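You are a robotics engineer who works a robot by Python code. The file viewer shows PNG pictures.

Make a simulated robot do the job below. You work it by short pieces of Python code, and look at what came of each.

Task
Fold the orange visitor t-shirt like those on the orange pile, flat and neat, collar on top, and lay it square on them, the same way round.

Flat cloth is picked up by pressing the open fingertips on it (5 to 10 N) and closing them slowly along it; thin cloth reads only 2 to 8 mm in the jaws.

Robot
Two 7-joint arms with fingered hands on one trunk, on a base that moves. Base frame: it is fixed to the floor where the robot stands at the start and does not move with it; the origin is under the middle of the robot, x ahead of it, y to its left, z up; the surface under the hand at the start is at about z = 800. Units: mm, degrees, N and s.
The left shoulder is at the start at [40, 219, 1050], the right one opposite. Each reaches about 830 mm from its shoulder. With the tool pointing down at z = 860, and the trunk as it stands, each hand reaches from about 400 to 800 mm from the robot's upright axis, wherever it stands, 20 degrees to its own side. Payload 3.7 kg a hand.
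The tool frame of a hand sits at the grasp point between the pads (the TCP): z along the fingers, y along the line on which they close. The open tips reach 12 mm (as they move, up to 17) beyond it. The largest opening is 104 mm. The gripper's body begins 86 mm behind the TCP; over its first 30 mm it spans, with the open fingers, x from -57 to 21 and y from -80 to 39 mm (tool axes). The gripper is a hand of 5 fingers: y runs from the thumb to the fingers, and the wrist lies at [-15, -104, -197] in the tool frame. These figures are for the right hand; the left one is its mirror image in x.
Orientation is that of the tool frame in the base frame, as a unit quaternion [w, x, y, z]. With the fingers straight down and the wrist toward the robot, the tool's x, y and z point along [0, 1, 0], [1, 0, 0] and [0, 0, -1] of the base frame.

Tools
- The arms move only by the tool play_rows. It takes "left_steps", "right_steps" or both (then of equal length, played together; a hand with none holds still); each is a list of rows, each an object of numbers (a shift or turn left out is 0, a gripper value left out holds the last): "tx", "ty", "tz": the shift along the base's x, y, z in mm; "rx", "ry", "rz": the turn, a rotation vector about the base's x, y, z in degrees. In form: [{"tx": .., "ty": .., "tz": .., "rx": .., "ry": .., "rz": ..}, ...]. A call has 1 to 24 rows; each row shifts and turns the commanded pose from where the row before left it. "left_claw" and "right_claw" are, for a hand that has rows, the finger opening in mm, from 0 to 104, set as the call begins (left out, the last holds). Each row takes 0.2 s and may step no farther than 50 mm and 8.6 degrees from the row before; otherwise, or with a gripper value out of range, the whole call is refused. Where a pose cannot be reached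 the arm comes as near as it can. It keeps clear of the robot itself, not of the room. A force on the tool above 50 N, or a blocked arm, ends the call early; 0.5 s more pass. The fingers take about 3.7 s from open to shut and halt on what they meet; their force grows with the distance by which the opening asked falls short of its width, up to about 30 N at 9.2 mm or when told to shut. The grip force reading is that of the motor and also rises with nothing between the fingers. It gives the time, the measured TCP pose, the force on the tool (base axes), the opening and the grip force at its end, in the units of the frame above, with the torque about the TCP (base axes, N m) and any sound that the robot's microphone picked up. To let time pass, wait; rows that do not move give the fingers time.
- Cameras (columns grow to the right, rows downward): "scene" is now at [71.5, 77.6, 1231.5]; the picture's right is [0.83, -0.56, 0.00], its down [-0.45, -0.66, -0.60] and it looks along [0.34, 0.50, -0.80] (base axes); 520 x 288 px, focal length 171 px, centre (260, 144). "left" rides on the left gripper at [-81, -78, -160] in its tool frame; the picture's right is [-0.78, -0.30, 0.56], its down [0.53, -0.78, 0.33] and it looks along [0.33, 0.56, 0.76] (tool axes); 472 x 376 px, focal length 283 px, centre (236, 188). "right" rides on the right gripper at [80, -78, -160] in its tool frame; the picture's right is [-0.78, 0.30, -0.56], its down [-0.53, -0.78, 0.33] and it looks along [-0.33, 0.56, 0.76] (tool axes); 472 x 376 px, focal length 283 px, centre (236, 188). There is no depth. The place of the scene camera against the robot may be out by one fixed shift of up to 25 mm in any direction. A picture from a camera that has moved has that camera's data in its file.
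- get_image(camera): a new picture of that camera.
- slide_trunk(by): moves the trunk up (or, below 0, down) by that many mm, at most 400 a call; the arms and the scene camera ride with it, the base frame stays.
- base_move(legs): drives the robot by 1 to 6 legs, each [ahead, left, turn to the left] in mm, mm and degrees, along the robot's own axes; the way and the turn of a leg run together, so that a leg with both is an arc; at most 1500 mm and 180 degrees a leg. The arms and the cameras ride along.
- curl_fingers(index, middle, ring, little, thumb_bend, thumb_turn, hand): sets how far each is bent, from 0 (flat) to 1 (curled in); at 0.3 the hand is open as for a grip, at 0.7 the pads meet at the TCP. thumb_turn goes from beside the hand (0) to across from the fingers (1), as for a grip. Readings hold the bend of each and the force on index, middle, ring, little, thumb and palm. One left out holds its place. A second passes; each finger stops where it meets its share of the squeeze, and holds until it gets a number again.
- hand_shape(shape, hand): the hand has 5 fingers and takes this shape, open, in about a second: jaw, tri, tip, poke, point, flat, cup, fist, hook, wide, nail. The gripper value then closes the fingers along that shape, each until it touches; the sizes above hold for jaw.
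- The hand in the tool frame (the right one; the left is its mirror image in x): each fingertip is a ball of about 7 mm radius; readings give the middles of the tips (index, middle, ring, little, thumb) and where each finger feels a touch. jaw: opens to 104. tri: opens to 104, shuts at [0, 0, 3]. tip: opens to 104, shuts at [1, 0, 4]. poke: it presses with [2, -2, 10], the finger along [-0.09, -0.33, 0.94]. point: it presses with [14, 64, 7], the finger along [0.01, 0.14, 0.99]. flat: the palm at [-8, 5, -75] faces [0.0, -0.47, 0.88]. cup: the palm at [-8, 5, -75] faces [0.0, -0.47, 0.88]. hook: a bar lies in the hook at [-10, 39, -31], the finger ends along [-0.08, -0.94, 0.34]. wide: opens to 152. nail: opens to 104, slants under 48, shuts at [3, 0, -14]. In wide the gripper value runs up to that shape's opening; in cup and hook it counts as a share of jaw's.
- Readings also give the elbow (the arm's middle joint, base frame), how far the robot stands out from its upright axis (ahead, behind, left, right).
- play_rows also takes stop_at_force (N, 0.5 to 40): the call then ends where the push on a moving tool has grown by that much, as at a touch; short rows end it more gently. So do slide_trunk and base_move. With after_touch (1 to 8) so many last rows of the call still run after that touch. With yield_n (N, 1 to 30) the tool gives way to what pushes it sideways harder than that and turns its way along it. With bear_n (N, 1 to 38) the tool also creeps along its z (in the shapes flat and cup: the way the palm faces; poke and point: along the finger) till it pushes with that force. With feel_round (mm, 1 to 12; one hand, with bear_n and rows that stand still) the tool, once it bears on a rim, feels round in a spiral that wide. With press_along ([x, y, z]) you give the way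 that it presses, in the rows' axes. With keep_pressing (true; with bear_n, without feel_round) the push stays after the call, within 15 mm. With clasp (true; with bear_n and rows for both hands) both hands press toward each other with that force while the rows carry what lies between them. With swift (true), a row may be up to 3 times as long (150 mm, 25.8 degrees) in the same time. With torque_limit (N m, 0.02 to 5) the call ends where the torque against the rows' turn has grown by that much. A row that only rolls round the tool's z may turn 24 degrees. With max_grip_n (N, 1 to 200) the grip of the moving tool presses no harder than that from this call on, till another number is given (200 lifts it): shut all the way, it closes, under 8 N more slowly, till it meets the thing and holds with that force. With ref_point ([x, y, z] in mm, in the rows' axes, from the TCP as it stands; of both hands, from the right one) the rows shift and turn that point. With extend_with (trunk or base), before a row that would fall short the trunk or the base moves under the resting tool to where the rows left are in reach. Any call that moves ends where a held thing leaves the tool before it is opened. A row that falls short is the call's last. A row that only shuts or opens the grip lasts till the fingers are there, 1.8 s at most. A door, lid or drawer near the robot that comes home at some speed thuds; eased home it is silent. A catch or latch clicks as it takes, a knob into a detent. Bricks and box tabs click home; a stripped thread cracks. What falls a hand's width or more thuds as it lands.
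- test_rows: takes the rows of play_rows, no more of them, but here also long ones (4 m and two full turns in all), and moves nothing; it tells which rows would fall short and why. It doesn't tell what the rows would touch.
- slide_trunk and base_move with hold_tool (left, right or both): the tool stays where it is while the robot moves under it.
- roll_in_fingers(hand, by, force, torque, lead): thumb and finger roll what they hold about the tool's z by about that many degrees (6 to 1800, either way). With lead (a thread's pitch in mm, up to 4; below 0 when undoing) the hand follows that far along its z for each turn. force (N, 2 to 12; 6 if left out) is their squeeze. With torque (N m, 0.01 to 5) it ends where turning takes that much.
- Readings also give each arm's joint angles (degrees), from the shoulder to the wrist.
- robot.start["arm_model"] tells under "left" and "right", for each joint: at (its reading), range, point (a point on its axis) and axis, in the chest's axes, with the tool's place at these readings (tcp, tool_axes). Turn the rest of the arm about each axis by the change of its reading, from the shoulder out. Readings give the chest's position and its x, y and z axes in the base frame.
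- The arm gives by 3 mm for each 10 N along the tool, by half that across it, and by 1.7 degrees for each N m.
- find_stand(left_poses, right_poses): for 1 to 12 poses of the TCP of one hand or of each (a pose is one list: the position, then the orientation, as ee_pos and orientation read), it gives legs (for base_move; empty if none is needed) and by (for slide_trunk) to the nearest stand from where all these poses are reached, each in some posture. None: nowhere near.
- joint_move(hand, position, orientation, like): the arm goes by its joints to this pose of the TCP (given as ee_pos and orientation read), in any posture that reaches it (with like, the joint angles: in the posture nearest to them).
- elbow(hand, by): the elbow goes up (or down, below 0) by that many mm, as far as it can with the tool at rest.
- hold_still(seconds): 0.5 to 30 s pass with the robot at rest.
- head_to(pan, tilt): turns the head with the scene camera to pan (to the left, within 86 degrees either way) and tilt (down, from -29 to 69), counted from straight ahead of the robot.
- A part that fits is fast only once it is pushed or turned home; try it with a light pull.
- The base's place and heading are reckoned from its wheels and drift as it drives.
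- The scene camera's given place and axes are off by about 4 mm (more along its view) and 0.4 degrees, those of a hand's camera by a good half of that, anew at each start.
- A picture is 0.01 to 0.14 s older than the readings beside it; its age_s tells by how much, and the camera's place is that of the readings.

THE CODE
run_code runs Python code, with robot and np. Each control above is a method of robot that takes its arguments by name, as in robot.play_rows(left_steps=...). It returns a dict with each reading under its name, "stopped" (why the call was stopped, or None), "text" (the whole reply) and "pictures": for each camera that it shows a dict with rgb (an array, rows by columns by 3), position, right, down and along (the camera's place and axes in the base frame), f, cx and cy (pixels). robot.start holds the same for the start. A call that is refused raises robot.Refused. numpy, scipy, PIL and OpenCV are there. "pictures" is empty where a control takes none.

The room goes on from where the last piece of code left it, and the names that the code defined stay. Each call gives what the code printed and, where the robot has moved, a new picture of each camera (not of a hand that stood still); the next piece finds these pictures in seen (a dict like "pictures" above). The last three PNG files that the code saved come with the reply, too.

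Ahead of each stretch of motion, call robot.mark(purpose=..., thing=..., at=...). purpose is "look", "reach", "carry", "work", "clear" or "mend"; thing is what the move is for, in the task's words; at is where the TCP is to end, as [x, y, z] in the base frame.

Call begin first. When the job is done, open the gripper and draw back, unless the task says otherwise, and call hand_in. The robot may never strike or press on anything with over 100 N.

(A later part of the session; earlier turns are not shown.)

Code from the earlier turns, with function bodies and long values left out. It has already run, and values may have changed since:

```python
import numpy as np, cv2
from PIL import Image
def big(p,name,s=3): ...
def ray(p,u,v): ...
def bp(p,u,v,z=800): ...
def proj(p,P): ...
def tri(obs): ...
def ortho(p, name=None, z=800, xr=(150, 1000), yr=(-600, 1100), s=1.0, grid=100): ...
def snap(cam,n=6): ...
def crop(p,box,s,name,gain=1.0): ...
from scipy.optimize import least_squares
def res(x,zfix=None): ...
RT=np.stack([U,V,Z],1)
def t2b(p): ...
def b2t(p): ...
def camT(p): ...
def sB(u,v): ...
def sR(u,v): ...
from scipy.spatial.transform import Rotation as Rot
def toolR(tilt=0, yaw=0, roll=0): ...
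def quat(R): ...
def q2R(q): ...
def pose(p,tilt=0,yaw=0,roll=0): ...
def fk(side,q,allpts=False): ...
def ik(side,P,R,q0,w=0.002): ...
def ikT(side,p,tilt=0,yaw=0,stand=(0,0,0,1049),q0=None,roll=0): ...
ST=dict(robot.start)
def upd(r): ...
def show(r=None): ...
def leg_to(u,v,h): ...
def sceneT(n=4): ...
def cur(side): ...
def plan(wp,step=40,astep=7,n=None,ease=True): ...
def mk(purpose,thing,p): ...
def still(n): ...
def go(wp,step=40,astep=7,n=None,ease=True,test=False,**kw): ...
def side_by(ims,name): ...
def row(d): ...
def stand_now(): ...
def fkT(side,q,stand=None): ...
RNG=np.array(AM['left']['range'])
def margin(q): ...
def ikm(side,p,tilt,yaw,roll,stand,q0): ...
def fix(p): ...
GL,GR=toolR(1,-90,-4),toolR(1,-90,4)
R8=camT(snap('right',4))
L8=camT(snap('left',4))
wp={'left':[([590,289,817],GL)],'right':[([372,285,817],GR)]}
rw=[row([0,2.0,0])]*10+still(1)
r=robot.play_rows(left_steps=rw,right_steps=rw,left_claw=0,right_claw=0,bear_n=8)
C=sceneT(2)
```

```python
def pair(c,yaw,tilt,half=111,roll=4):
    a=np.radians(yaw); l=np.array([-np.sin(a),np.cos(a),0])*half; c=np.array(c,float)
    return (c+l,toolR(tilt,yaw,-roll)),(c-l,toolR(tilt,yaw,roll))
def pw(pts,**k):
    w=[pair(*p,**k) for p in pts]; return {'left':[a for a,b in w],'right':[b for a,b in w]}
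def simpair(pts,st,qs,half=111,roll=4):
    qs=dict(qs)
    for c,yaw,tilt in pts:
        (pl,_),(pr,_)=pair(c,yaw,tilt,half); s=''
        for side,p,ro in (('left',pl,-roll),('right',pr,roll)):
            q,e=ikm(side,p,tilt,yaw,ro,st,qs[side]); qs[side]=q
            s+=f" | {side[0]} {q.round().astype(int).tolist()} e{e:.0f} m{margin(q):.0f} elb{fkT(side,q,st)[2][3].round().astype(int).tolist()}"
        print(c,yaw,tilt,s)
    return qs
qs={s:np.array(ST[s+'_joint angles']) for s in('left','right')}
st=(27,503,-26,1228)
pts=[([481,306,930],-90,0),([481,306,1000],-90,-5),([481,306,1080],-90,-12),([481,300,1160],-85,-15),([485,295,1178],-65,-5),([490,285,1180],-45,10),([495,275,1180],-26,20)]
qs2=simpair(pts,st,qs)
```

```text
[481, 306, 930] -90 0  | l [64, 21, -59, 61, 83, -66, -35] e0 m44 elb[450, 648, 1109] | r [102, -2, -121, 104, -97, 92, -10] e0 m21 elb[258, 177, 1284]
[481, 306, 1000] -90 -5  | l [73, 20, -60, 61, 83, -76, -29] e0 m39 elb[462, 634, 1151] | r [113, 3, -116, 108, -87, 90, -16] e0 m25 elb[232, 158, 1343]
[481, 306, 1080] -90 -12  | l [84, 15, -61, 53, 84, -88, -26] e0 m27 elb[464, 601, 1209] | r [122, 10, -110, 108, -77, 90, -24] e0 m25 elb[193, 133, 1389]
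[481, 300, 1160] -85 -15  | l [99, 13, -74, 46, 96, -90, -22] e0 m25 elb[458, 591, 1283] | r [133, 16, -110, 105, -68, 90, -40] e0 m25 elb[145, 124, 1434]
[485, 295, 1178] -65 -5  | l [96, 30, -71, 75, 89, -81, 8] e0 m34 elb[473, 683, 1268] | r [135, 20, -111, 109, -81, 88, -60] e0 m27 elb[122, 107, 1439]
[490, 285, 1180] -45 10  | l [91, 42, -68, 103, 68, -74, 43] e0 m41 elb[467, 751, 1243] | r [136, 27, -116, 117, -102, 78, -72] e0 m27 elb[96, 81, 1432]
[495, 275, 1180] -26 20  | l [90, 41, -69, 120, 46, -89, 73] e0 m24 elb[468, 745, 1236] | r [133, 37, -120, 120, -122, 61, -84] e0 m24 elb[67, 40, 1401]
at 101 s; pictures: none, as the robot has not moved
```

```python
mk("work","fold the t-shirt in half",[370,300,1165])
wp=pw([([481.5,306,850],-90,0)],half=110.5)
r=go(wp,step=15)
r=robot.slide_trunk(by=108); show(r)
big(snap('left',2),'a.png',2); big(snap('right',2),'b.png',2); C=sceneT(2); big(C,'c.png',3)
```

```text
stopped: None | t 102.3
left T [592.6 308.8 844.4] z [-0.07  0.   -1.  ] y [ 0. -1. -0.] F [0.  0.1 0. ] w 0.0 gf 30.6 ff [0.0, 0.0, 0.0, 0.1, 0.0, 0.1] q [ 66.  22. -59.  64.  83. -68. -32.] elb [ 456.  655. 1010.]
right T [370.6 306.  846.7] z [ 0.06 -0.   -1.  ] y [ 0. -1.  0.] F [0.3 0.2 0. ] w 0.0 gf 29.7 ff [0.0, 0.0, 0.1, 0.0, 0.0, 0.0] q [  96.    4. -110.  107. -102.  105.  -12.] elb [ 254.  151. 1146.]
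base [ 26.9 503.3] -25.9 chest z 1120.2 out [670.0, 370.0, 400.0, 290.0]
stopped: None | t 104.2
left T [592.7 308.1 951. ] z [-0.07  0.   -1.  ] y [ 0. -1. -0.] F [-0.3  0.2 -0.3] w 0.0 gf 30.2 ff [0.0, 0.1, 0.0, 0.0, 0.0, 0.0] q [ 66.  22. -59.  64.  83. -68. -31.] elb [ 456.  656. 1117.]
right T [370.9 306.2 954.1] z [ 0.06 -0.   -1.  ] y [ 0. -1.  0.] F [0.2 0.3 0.3] w 0.0 gf 30.3 ff [0.0, 0.1, 0.0, 0.1, 0.0, 0.0] q [  96.    4. -110.  107. -102.  105.  -12.] elb [ 254.  151. 1255.]
base [ 26.9 503.3] -25.9 chest z 1228.0 out [670.0, 290.0, 400.0, 290.0]
at 105 s; pictures: scene, right, left, a.png, b.png, c.png
```

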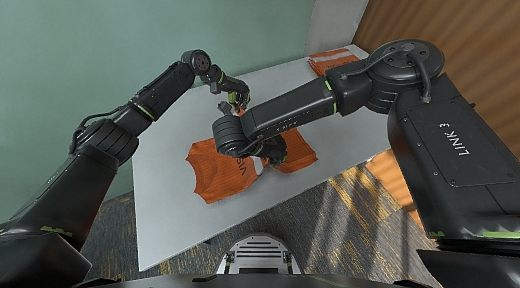

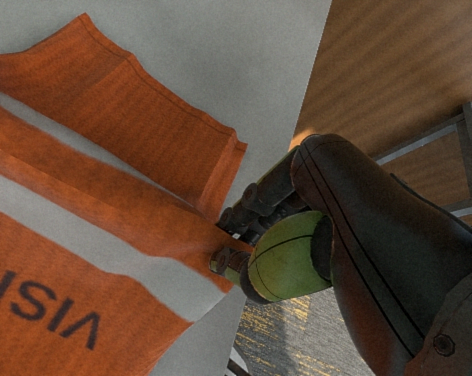

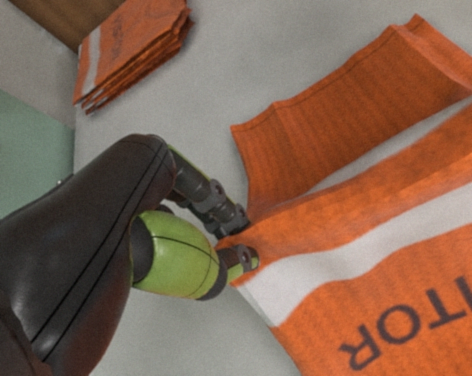

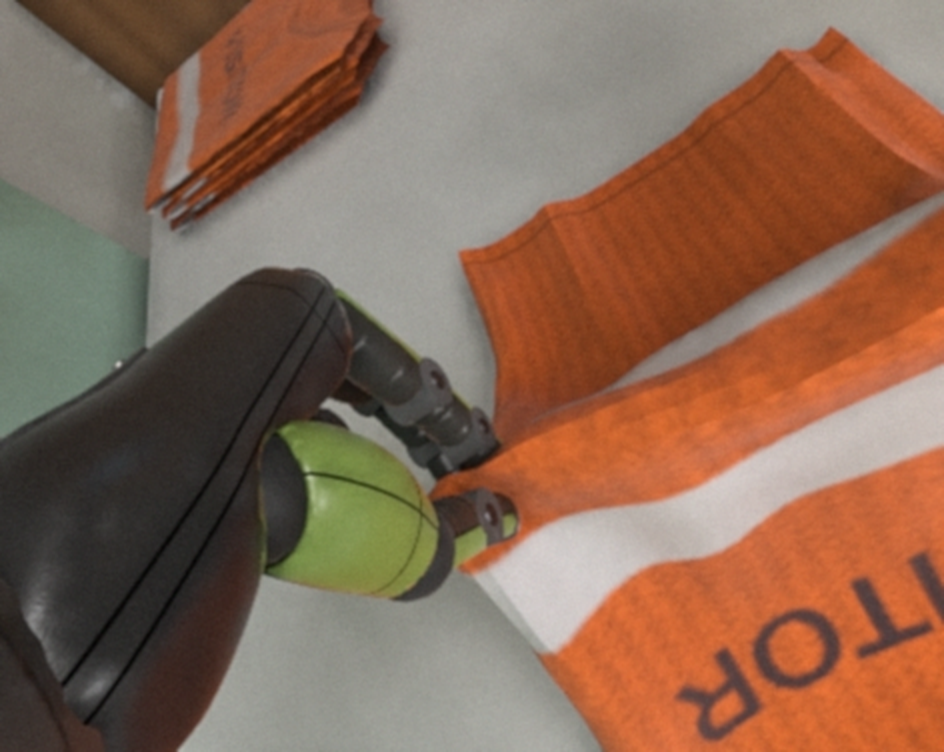

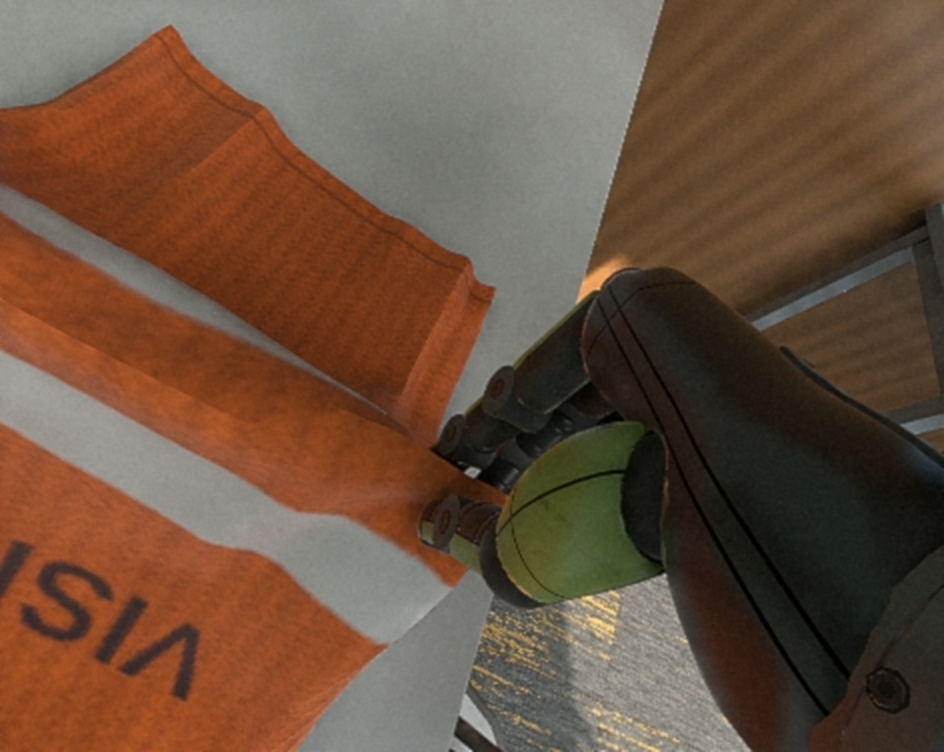

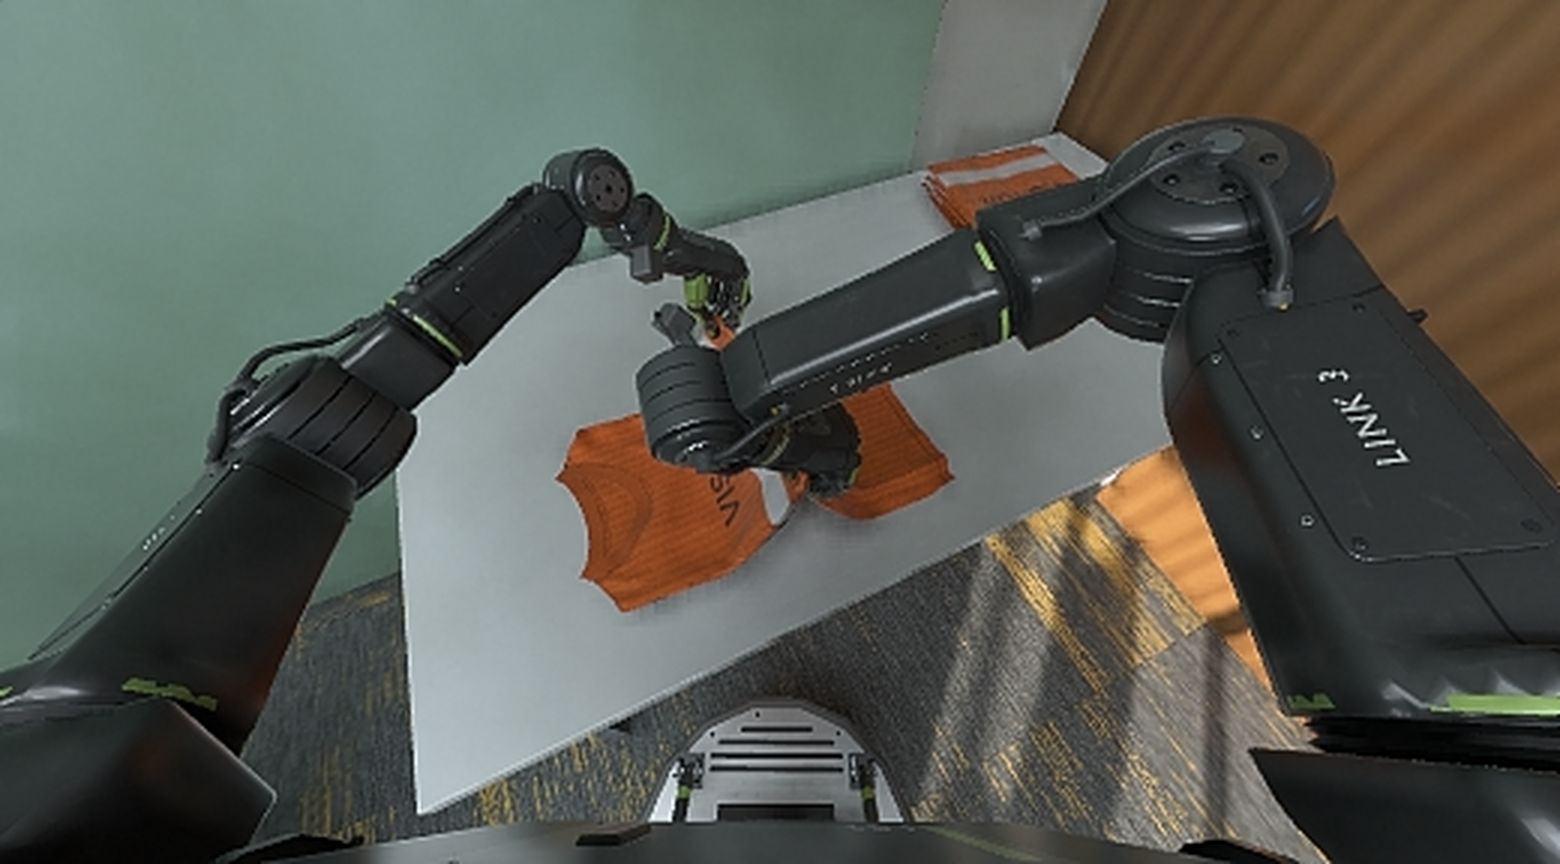

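```python
wp=pw([([481.5,306,1010],-90,-5),([481.5,306,1085],-90,-12),([481.5,302,1170],-86,-15)],half=113.5)
go(wp,step=20,test=True)
r=go(wp,step=20)
big(snap('left',2),'a.png',2); big(snap('right',2),'b.png',2); C=sceneT(2); big(C,'c.png',3)
```

```text
12 rows: every row is in reach
left fingertips at the last pose, as now bent (base frame): [[460.0, 477.0, 1166.0], [474.0, 483.0, 1166.0], [490.0, 494.0, 1170.0], [505.0, 495.0, 1180.0], [459.0, 494.0, 1171.0]]
right fingertips at the last pose, as now bent (base frame): [[262.0, 397.0, 1167.0], [243.0, 388.0, 1165.0], [229.0, 386.0, 1169.0], [216.0, 375.0, 1179.0], [248.0, 410.0, 1171.0]]
stopped: None | t 108.2
left T [ 594.1  308.8 1171.4] z [-0.08  0.26 -0.96] y [ 0.06 -0.96 -0.26] F [ 0.   0.1 -0.7] w 0.0 gf 30.5 ff [0.1, 0.0, 0.0, 0.0, 0.0, 0.0] q [ 96.   9. -60.  44.  84. -97. -23.] elb [ 456.  579. 1271.]
right T [ 367.1  294.  1170.9] z [ 0.06  0.27 -0.96] y [ 0.06 -0.96 -0.26] F [ 0.1  0.1 -1.2] w 0.0 gf 30.3 ff [0.1, 0.0, 0.0, 0.1, 0.0, 0.1] q [126.  19. -99. 106. -72. 100. -35.] elb [ 158.  106. 1407.]
base [ 26.9 503.3] -25.9 chest z 1228.0 out [680.0, 290.0, 330.0, 360.0]
at 109 s; pictures: scene, right, left, a.png, b.png, c.png
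```

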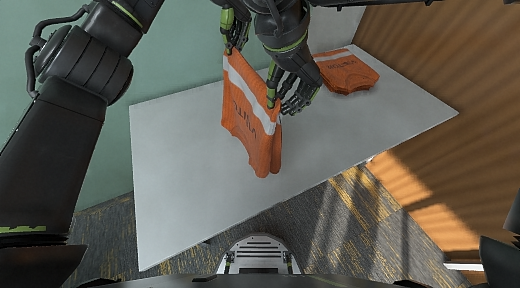

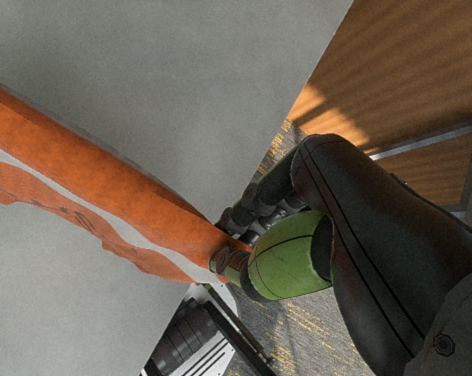

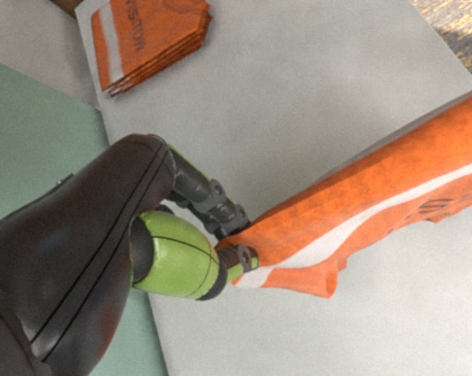

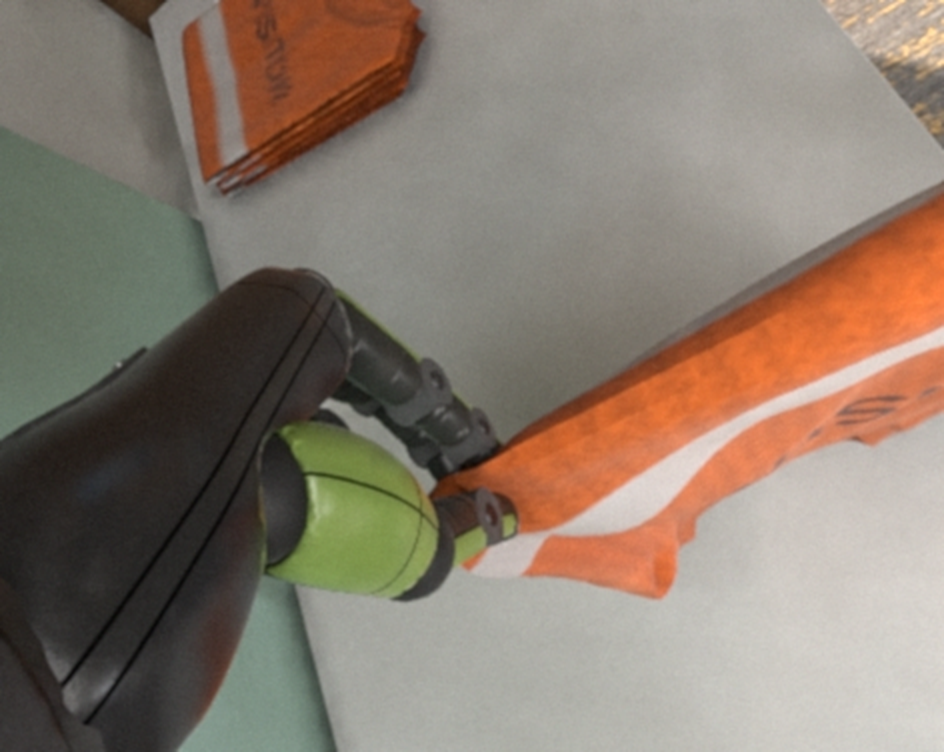

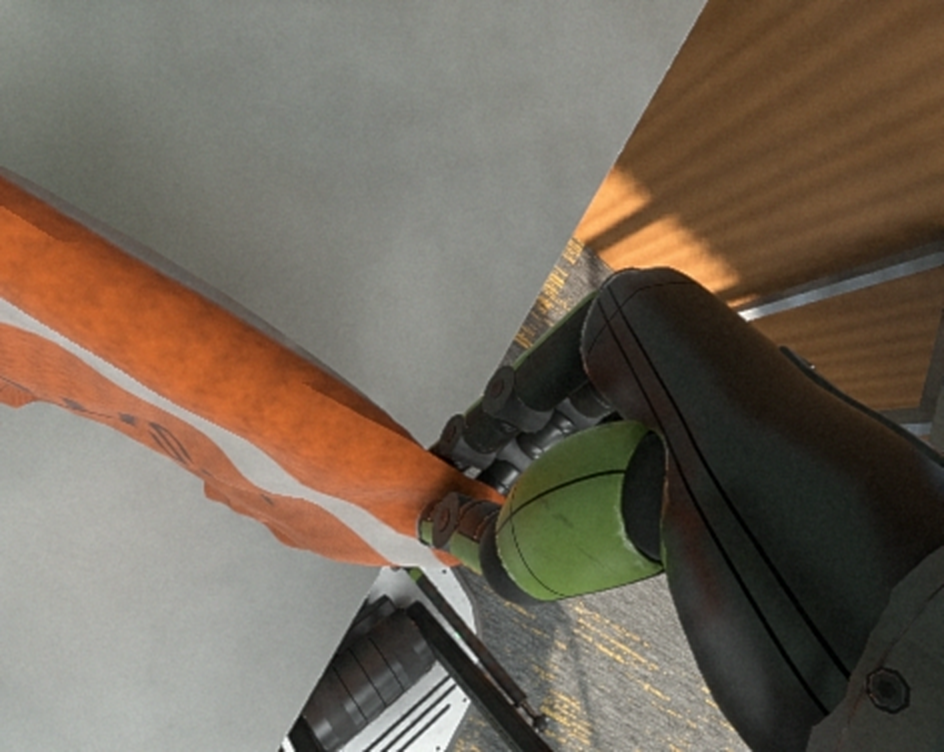

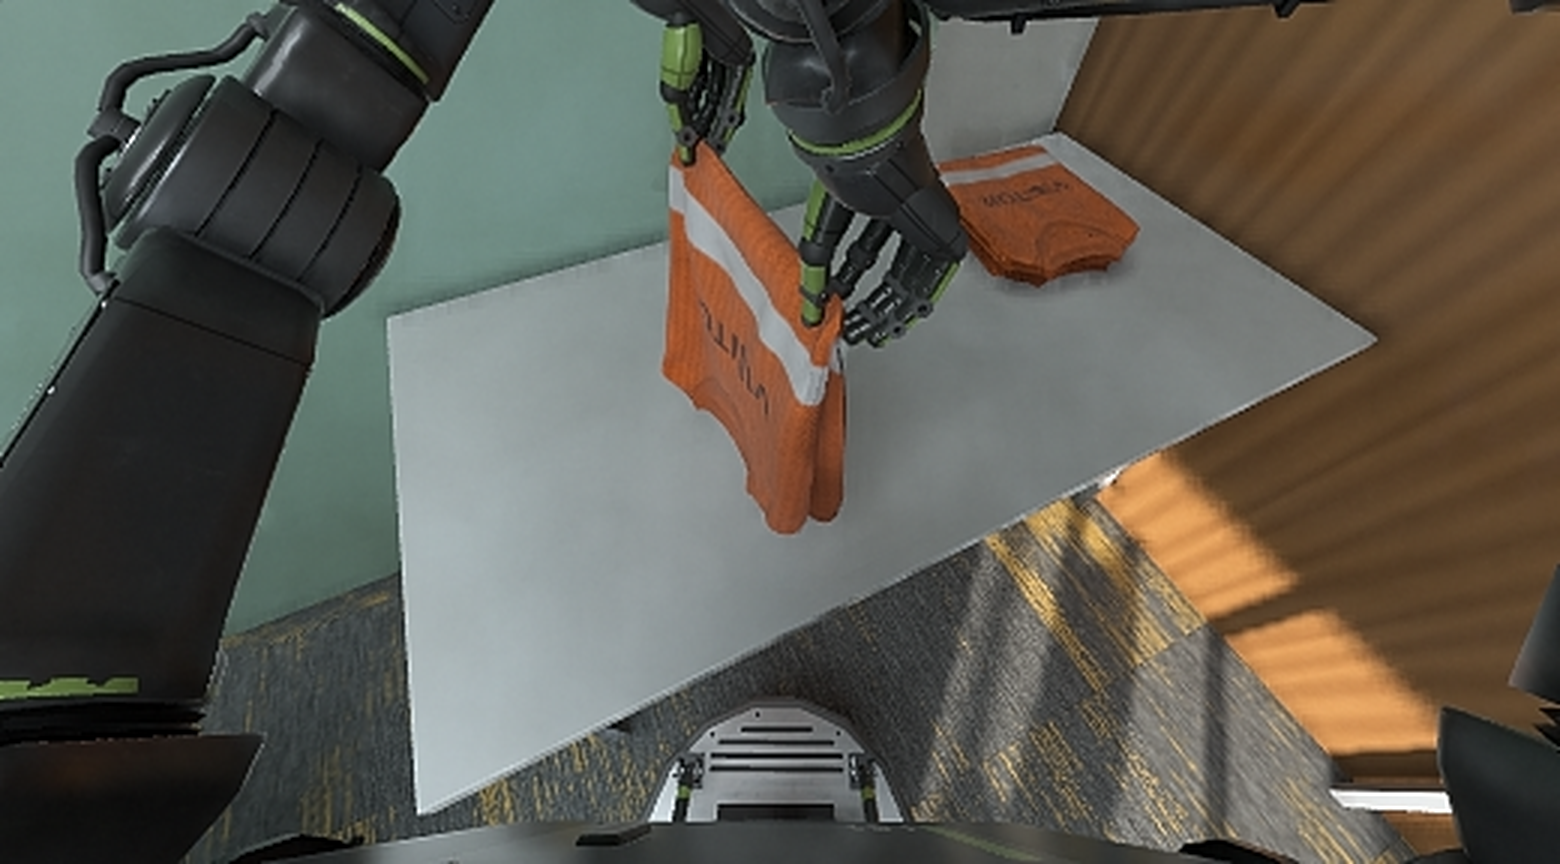

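```python
def ike(side,p,tilt,yaw,roll,stand,q0,vlim=-600):
    Rb=Rot.from_euler('z',stand[2],degrees=True).as_matrix(); o=np.array([stand[0],stand[1],stand[3]])
    P=Rb.T@(np.array(p,float)-o); R=Rb.T@RT.T@toolR(tilt,yaw,roll)
    def f(q):
        p_,r,pts=fk(side,q,True); m=np.minimum(q-RNG[:,0],RNG[:,1]-q); ev=(Rb@pts[3]+o)[1]
        return np.r_[p_-P,Rot.from_matrix(r@R.T).as_rotvec()*300,0.002*(q-q0),0.03*np.maximum(0,12-m),0.01*max(0,vlim-ev)]
    s=least_squares(f,np.clip(q0,RNG[:,0]+1.1,RNG[:,1]-1.1),bounds=(RNG[:,0]+1,RNG[:,1]-1)); return s.x,np.linalg.norm(s.fun[:6])
def sim2(pts,sts,qs,half=113.5,roll=4):
    qs=dict(qs)
    for (c,yaw,tilt),st in zip(pts,sts):
        (pl,_),(pr,_)=pair(c,yaw,tilt,half); s=''
        for side,p,ro in (('left',pl,-roll),('right',pr,roll)):
            q,e=ike(side,p,tilt,yaw,ro,st,qs[side]); qs[side]=q
            s+=f" | {side[0]} {q.round().astype(int).tolist()} e{e:.0f} m{margin(q):.0f} elb{fkT(side,q,st)[2][3].round().astype(int).tolist()}"
        print(np.round(c).tolist(),tilt,st[3],s)
def onaxis(u): return -362-(u-585)*np.tan(np.radians(6.3))
lay=[([u,onaxis(u),z],-6.3,t) for u,z,t in [(560,1165,15),(650,1100,22),(740,1020,30),(830,935,35),(905,868,38),(925,868,42)]]
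q00={'left':np.array([70,30,-45,115,50,-90,70.]),'right':np.array([60,30,-35,115,-130,95,-130.])}
for s3 in [(125,-200,-9),(125,-260,-5)]:
  for zs in ([1228]*3+[1100]*3,[1110]*6):
    print(s3); sim2(lay,[s3+(z,) for z in zs],q00)
```

```text
(125, -200, -9)
[560.0, -359.0, 1165.0] 15 1228  | l [98, 25, -77, 124, 52, -103, 93] e0 m12 elb[505, 76, 1274] | r [52, 32, -16, 131, -140, 114, -141] e0 m1 elb[327, -622, 1077]
[650.0, -369.0, 1100.0] 22 1228  | l [90, 26, -88, 113, 32, -88, 90] e0 m27 elb[506, 84, 1231] | r [40, 29, -19, 119, -155, 88, -150] e0 m9 elb[299, -604, 1028]
[740.0, -379.0, 1020.0] 30 1228  | l [81, 23, -95, 95, 13, -70, 94] e0 m45 elb[507, 66, 1182] | r [54, 44, -57, 99, -163, 51, -122] e2 m1 elb[296, -661, 1096]
[830.0, -389.0, 935.0] 35 1100  | l [85, 17, -94, 74, 14, -56, 90] e0 m40 elb[513, 32, 1071] | r [58, 30, -46, 78, -162, 43, -139] e0 m2 elb[351, -605, 961]
[905.0, -397.0, 868.0] 38 1100  | l [77, 2, -96, 36, 4, -34, 96] e0 m25 elb[502, -50, 1030] | r [58, 9, -26, 42, -163, 21, -167] e0 m1 elb[395, -510, 948]
[925.0, -400.0, 868.0] 42 1100  | l [76, -7, -98, 18, -6, -24, 107] e0 m16 elb[488, -94, 1021] | r [63, 8, -33, 28, -161, 8, -164] e0 m3 elb[411, -502, 974]
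(125, -200, -9)
[560.0, -359.0, 1165.0] 15 1110  | l [114, 23, -72, 112, 68, -103, 85] e0 m12 elb[482, 73, 1238] | r [83, 40, -30, 118, -120, 114, -131] e0 m1 elb[346, -657, 1095]
[650.0, -369.0, 1100.0] 22 1110  | l [105, 25, -82, 108, 49, -90, 83] e0 m25 elb[497, 80, 1190] | r [61, 27, -19, 114, -148, 103, -151] e0 m12 elb[365, -601, 989]
[740.0, -379.0, 1020.0] 30 1110  | l [94, 24, -91, 97, 28, -74, 86] e0 m41 elb[509, 70, 1134] | r [52, 29, -27, 102, -157, 72, -150] e0 m7 elb[337, -605, 950]
[830.0, -389.0, 935.0] 35 1110  | l [85, 17, -96, 73, 13, -55, 92] e0 m40 elb[513, 30, 1080] | r [57, 29, -46, 77, -163, 42, -138] e0 m1 elb[349, -603, 966]
[905.0, -397.0, 868.0] 38 1110  | l [77, 1, -98, 34, 3, -33, 99] e0 m24 elb[500, -54, 1036] | r [57, 9, -25, 40, -163, 19, -168] e0 m1 elb[395, -507, 956]
[925.0, -400.0, 868.0] 42 1110  | l [75, -11, -108, 8, -2, -19, 113] e0 m6 elb[477, -117, 1024] | r [64, 7, -34, 25, -159, 6, -164] e0 m5 elb[412, -498, 986]
(125, -260, -5)
[560.0, -359.0, 1165.0] 15 1228  | l [91, 31, -69, 128, 50, -103, 84] e0 m12 elb[476, 74, 1239] | r [62, 38, -31, 136, -136, 114, -122] e0 m1 elb[361, -692, 1123]
[650.0, -369.0, 1100.0] 22 1228  | l [82, 32, -79, 117, 30, -86, 81] e0 m27 elb[472, 80, 1196] | r [41, 26, -23, 124, -163, 95, -145] e0 m1 elb[334, -633, 1021]
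[740.0, -379.0, 1020.0] 30 1228  | l [74, 28, -85, 98, 10, -66, 85] e0 m46 elb[471, 60, 1149] | r [93, 45, -110, 104, -163, 54, -83] e12 m1 elb[364, -715, 1236]
[830.0, -389.0, 935.0] 35 1100  | l [79, 21, -84, 77, 11, -53, 80] e0 m44 elb[488, 20, 1043] | r [93, 37, -106, 84, -163, 43, -87] e5 m1 elb[393, -682, 1109]
[905.0, -397.0, 868.0] 38 1100  | l [74, 6, -85, 41, -1, -31, 88] e0 m29 elb[488, -61, 1013] | r [63, 20, -54, 49, -163, 25, -136] e25 m1 elb[413, -600, 975]
[925.0, -400.0, 868.0] 42 1100  | l [73, 0, -84, 27, -14, -23, 99] e0 m23 elb[484, -96, 1011] | r [57, 8, -21, 39, -163, 15, -171] e22 m1 elb[416, -543, 946]
(125, -260, -5)
[560.0, -359.0, 1165.0] 15 1110  | l [109, 29, -66, 116, 68, -103, 79] e0 m12 elb[461, 67, 1213] | r [92, 41, -41, 122, -116, 114, -117] e0 m1 elb[374, -703, 1132]
[650.0, -369.0, 1100.0] 22 1110  | l [100, 31, -75, 112, 48, -88, 76] e0 m27 elb[473, 73, 1163] | r [61, 21, -20, 119, -156, 111, -147] e0 m4 elb[405, -615, 983]
[740.0, -379.0, 1020.0] 30 1110  | l [89, 29, -84, 100, 27, -71, 79] e0 m44 elb[482, 62, 1108] | r [52, 28, -30, 107, -163, 78, -142] e0 m1 elb[366, -645, 948]
[830.0, -389.0, 935.0] 35 1110  | l [80, 21, -88, 76, 11, -52, 84] e0 m44 elb[489, 19, 1057] | r [92, 37, -106, 83, -163, 42, -87] e9 m1 elb[395, -681, 1115]
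[905.0, -397.0, 868.0] 38 1110  | l [74, 5, -88, 39, -2, -30, 92] e0 m28 elb[488, -65, 1023] | r [53, 9, -20, 48, -163, 23, -171] e25 m1 elb[402, -551, 936]
[925.0, -400.0, 868.0] 42 1110  | l [73, -2, -88, 24, -16, -22, 105] e0 m21 elb[482, -104, 1020] | r [57, 7, -22, 36, -163, 13, -171] e21 m1 elb[417, -540, 956]
at 109 s; pictures: none, as the robot has not moved
```

```python
lay=[([u,onaxis(u),z],-6.3,t) for u,z,t in [(505,1175,5),(570,1140,8),(640,1110,12),(640,1000,12),(740,930,22),(835,872,33)]]
sim2(lay,[(55,-200,-9,z) for z in (1228,1228,1228,1115,1115,1115)],q00)
mk("carry","folded t-shirt to the orange pile",[500,-465,1175])
wp=pw([([470,280,1178],-65,-7),([440,250,1178],-43,0),([412,225,1178],-23.2,5)],half=113.5)
go(wp,step=25,astep=5,test=True)
```

```text
[505.0, -353.0, 1175.0] 5 1228  | l [96, 25, -70, 114, 61, -103, 84] e0 m12 elb[436, 77, 1267] | r [65, 36, -27, 120, -128, 114, -135] e0 m1 elb[273, -639, 1133]
[570.0, -360.0, 1140.0] 8 1228  | l [92, 25, -75, 106, 52, -93, 78] e0 m22 elb[437, 79, 1244] | r [57, 28, -23, 110, -143, 106, -147] e0 m9 elb[283, -604, 1090]
[640.0, -368.0, 1110.0] 12 1228  | l [89, 23, -79, 94, 44, -81, 73] e0 m34 elb[440, 68, 1226] | r [57, 26, -27, 98, -149, 90, -152] e0 m15 elb[288, -591, 1083]
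[640.0, -368.0, 1000.0] 12 1115  | l [89, 23, -79, 94, 44, -82, 73] e0 m33 elb[440, 68, 1115] | r [57, 26, -27, 98, -149, 91, -152] e0 m15 elb[289, -591, 972]
[740.0, -379.0, 930.0] 22 1115  | l [82, 18, -84, 73, 28, -60, 74] e0 m41 elb[441, 36, 1073] | r [59, 26, -42, 77, -152, 57, -148] e0 m12 elb[292, -592, 978]
[835.0, -390.0, 872.0] 33 1115  | l [76, 2, -88, 34, 11, -32, 82] e0 m25 elb[430, -51, 1039] | r [69, 16, -66, 38, -155, 19, -135] e0 m9 elb[337, -541, 1013]
15 rows: every row is in reach
left fingertips at the last pose, as now bent (base frame): [[332.0, 452.0, 1174.0], [333.0, 467.0, 1174.0], [330.0, 486.0, 1176.0], [332.0, 501.0, 1187.0], [316.0, 459.0, 1173.0]]
right fingertips at the last pose, as now bent (base frame): [[314.0, 239.0, 1175.0], [313.0, 218.0, 1174.0], [308.0, 205.0, 1176.0], [308.0, 188.0, 1187.0], [295.0, 233.0, 1173.0]]
at 110 s; pictures: scene
```

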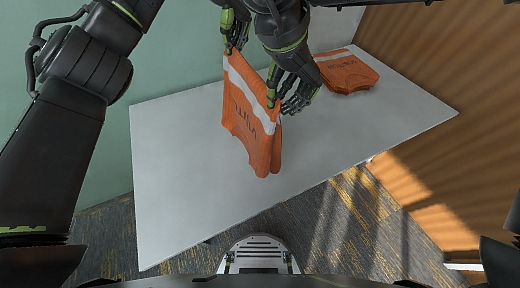

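```python
wp=pw([([478,280,1178],-65,-7),([462,245,1178],-43,1),([448,208,1178],-23.2,8)],half=113.5)
r=go(wp,step=25,astep=4.5)
big(snap('left',2),'a.png',2); big(snap('right',2),'b.png',2); C=sceneT(4); big(C,'c.png',3)
```

```text
stopped: None | t 114.3
left T [ 492.2  312.6 1178.1] z [ 0.1  -0.12 -0.99] y [ 0.91 -0.39  0.14] F [-0.   0.2 -0.6] w 0.0 gf 29.8 ff [0.0, 0.0, 0.0, 0.0, 0.1, 0.0] q [  91.   22.  -66.  109.   52. -104.   77.] elb [ 475.  645. 1241.]
right T [ 403.6  103.4 1178.2] z [ 0.15  0.01 -0.99] y [ 0.91 -0.39  0.14] F [ 0.3  0.4 -0.3] w 0.0 gf 29.9 ff [0.1, 0.0, 0.0, 0.0, 0.0, 0.0] q [ 120.   56. -102.  115. -106.   68. -117.] elb [  15.  -10. 1324.]
base [ 26.9 503.3] -25.9 chest z 1228.5 out [550.0, 290.0, 390.0, 540.0]
at 115 s; pictures: scene, right, left, a.png, b.png, c.png
```

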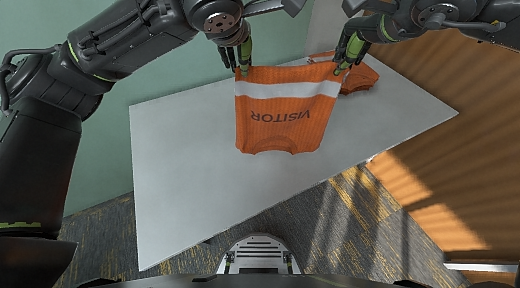

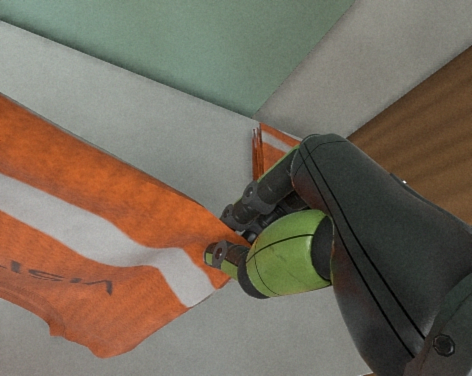

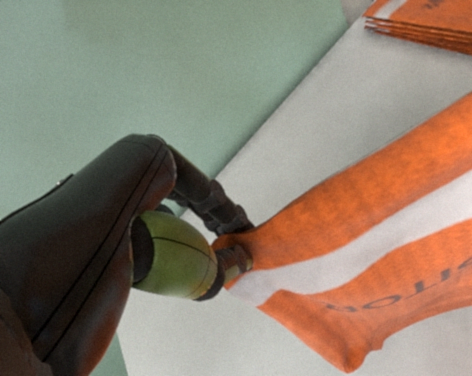

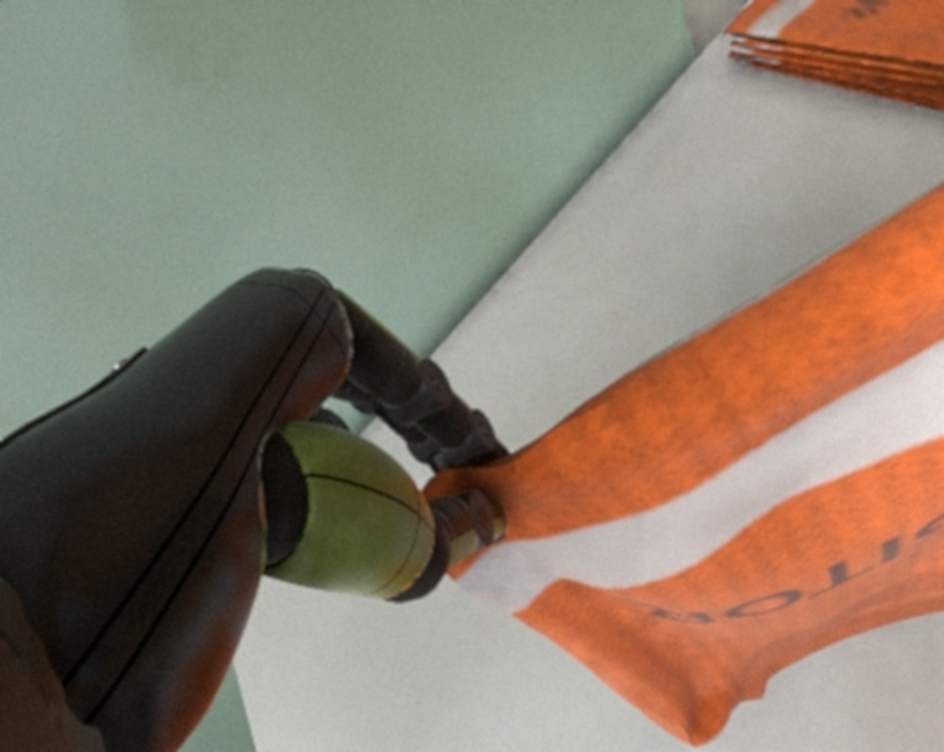

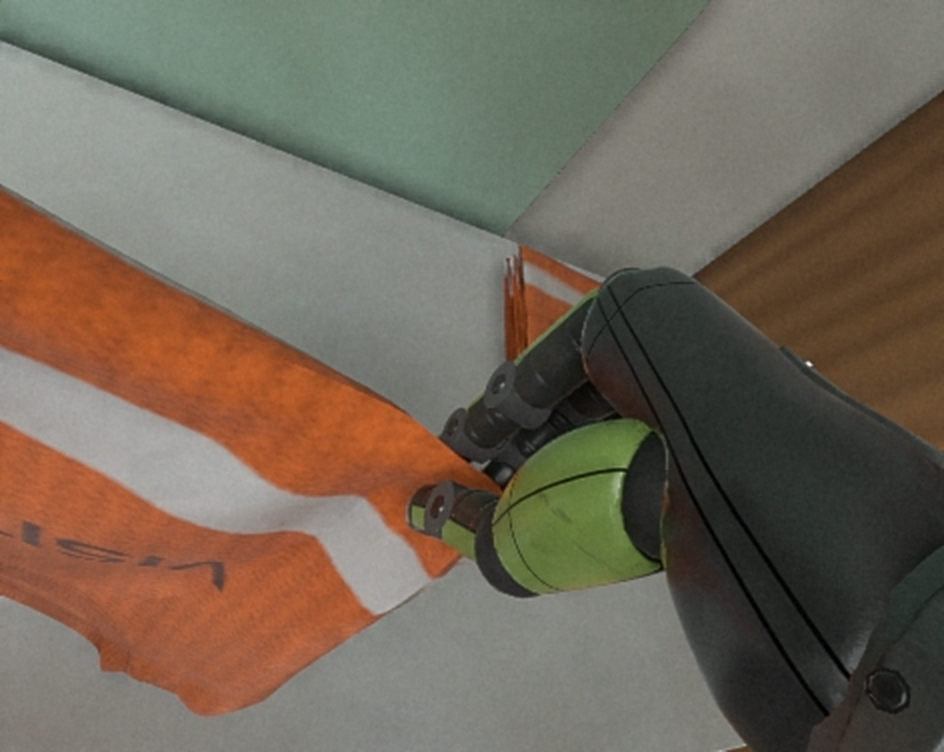

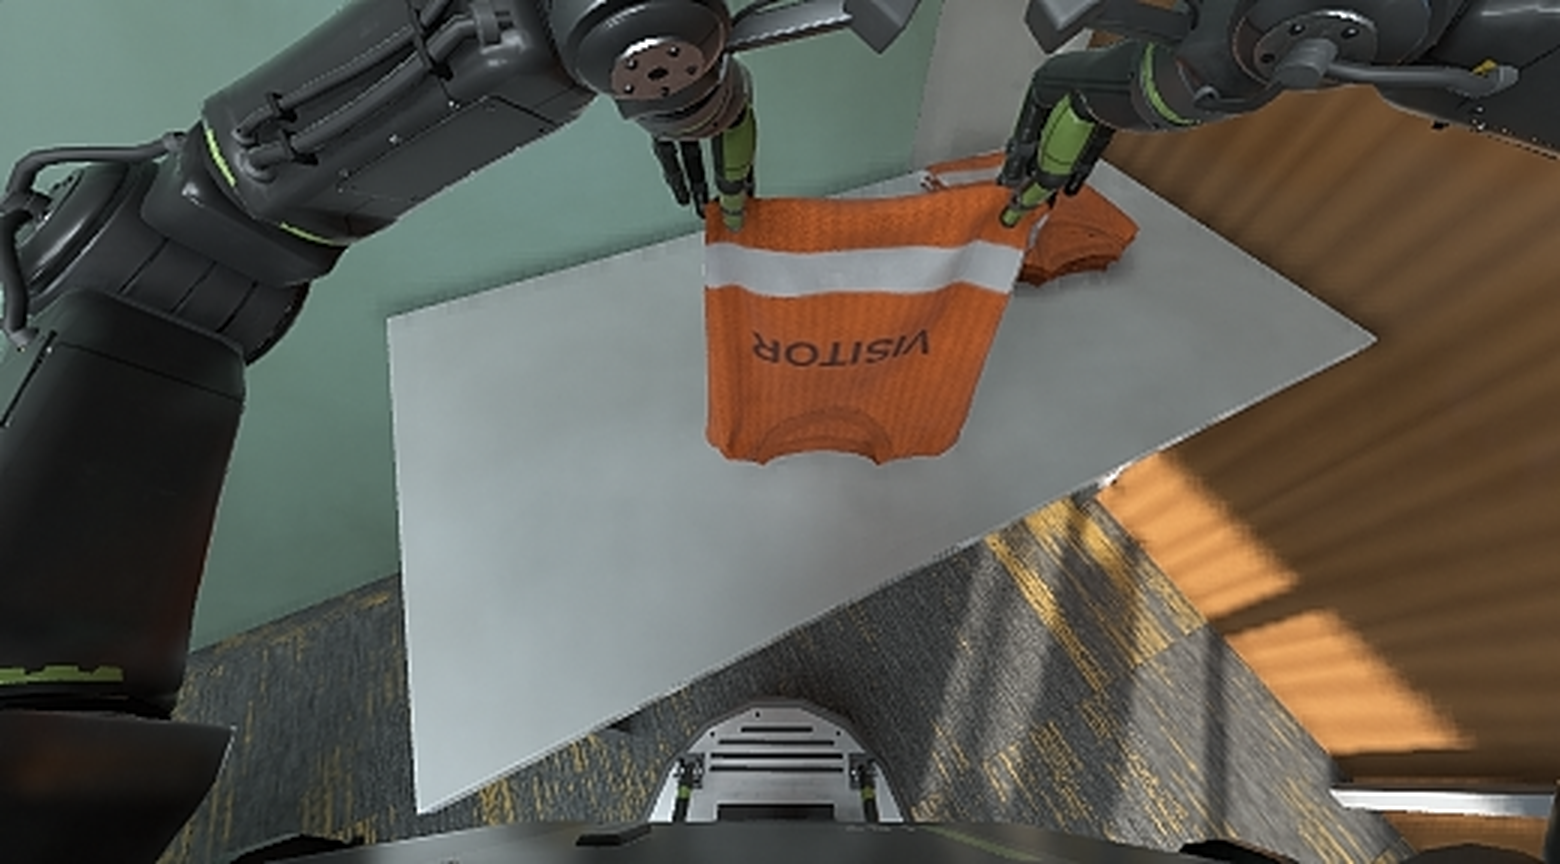

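```python
r=robot.elbow(hand='right',by=-215); show(r)
C=sceneT(4); R9=camT(snap('right',4)); L9=camT(snap('left',4))
print('collar tip R',tri([(C,880/3,464/3),(R9,103/2,671/2)]),'collar tip L',tri([(C,764/3,465/3),(L9,762/2,699/2)]))
print('table corner NR',bp(C,1377/3,340/3).round(),'NL',bp(C,420/3,812/3).round(),'FL',bp(C,388/3,320/3).round())
```

```text
stopped: None | t 117.5
left T [ 492.7  312.9 1177.9] z [ 0.1  -0.12 -0.99] y [ 0.91 -0.39  0.14] F [ 0.1 -0.3 -0.4] w 0.0 gf 29.9 ff [0.0, 0.0, 0.1, 0.0, 0.1, 0.0] q [  92.   22.  -67.  109.   53. -103.   78.] elb [ 474.  647. 1246.]
right T [ 403.7  103.9 1177.9] z [ 0.15  0.01 -0.99] y [ 0.91 -0.39  0.14] F [ 0.3  0.2 -0.5] w 0.0 gf 30.2 ff [0.1, 0.0, 0.1, 0.0, 0.0, 0.0] q [  62.   30.  -22.  115. -137.  113. -144.] elb [ 132.   40. 1117.]
base [ 26.9 503.3] -25.9 chest z 1228.1 out [550.0, 290.0, 390.0, 450.0]
collar tip R (array([382.39839473, 176.80773676, 831.02228518]), [2.0, 2.0]) collar tip L (array([443.4403765 , 320.41351959, 841.16651618]), [3.3, 3.3])
table corner NR [ 239. -710.  800.] NL [254. 776. 800.] FL [1005.  770.  800.]
at 118 s; pictures: scene
```

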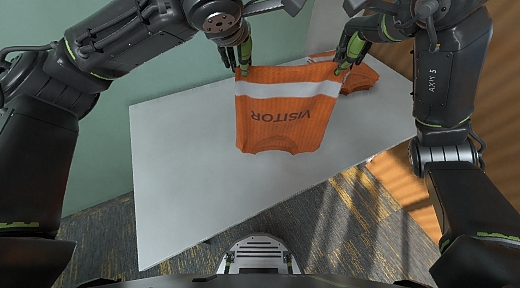

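```python
mk("carry","folded t-shirt to the orange pile",[505,-450,1178])
leg=leg_to(32,-165,-10); print(leg)
r=robot.base_move(legs=[leg]); show(r)
C=sceneT(6); R9=camT(snap('right',4)); L9=camT(snap('left',4))
big(C,'a.png',3); side_by([Image.fromarray(L9['rgb']).resize((944,752),Image.LANCZOS),Image.fromarray(R9['rgb']).resize((944,752),Image.LANCZOS)],'b.png')
ortho(C,'c.png',z=800,xr=(150,1100),yr=(-850,300),s=1.1,grid=50)
```

```text
[211.45359416053023, -636.2466252023173, 15.900000000000004]
stopped: None | t 122.8
left T [ 536.1 -228.2 1178.1] z [ 0.13 -0.09 -0.99] y [ 0.98 -0.12  0.14] F [-0.1 -0.2 -0.3] w 0.0 gf 30.2 ff [0.0, 0.0, 0.0, 0.0, 0.0, 0.0] q [  92.   22.  -67.  109.   53. -103.   78.] elb [ 427.   88. 1246.]
right T [ 507.9 -453.9 1177.9] z [ 0.14  0.05 -0.99] y [ 0.98 -0.12  0.14] F [ 0.3  0.4 -0.5] w 0.0 gf 30.5 ff [0.0, 0.0, 0.0, 0.1, 0.0, 0.0] q [  62.   31.  -22.  115. -137.  113. -144.] elb [ 263. -590. 1117.]
base [  36.9 -173.5] -9.7 chest z 1228.2 out [550.0, 290.0, 390.0, 450.0]
at 124 s; pictures: scene, right, left, a.png, b.png, c.png
```

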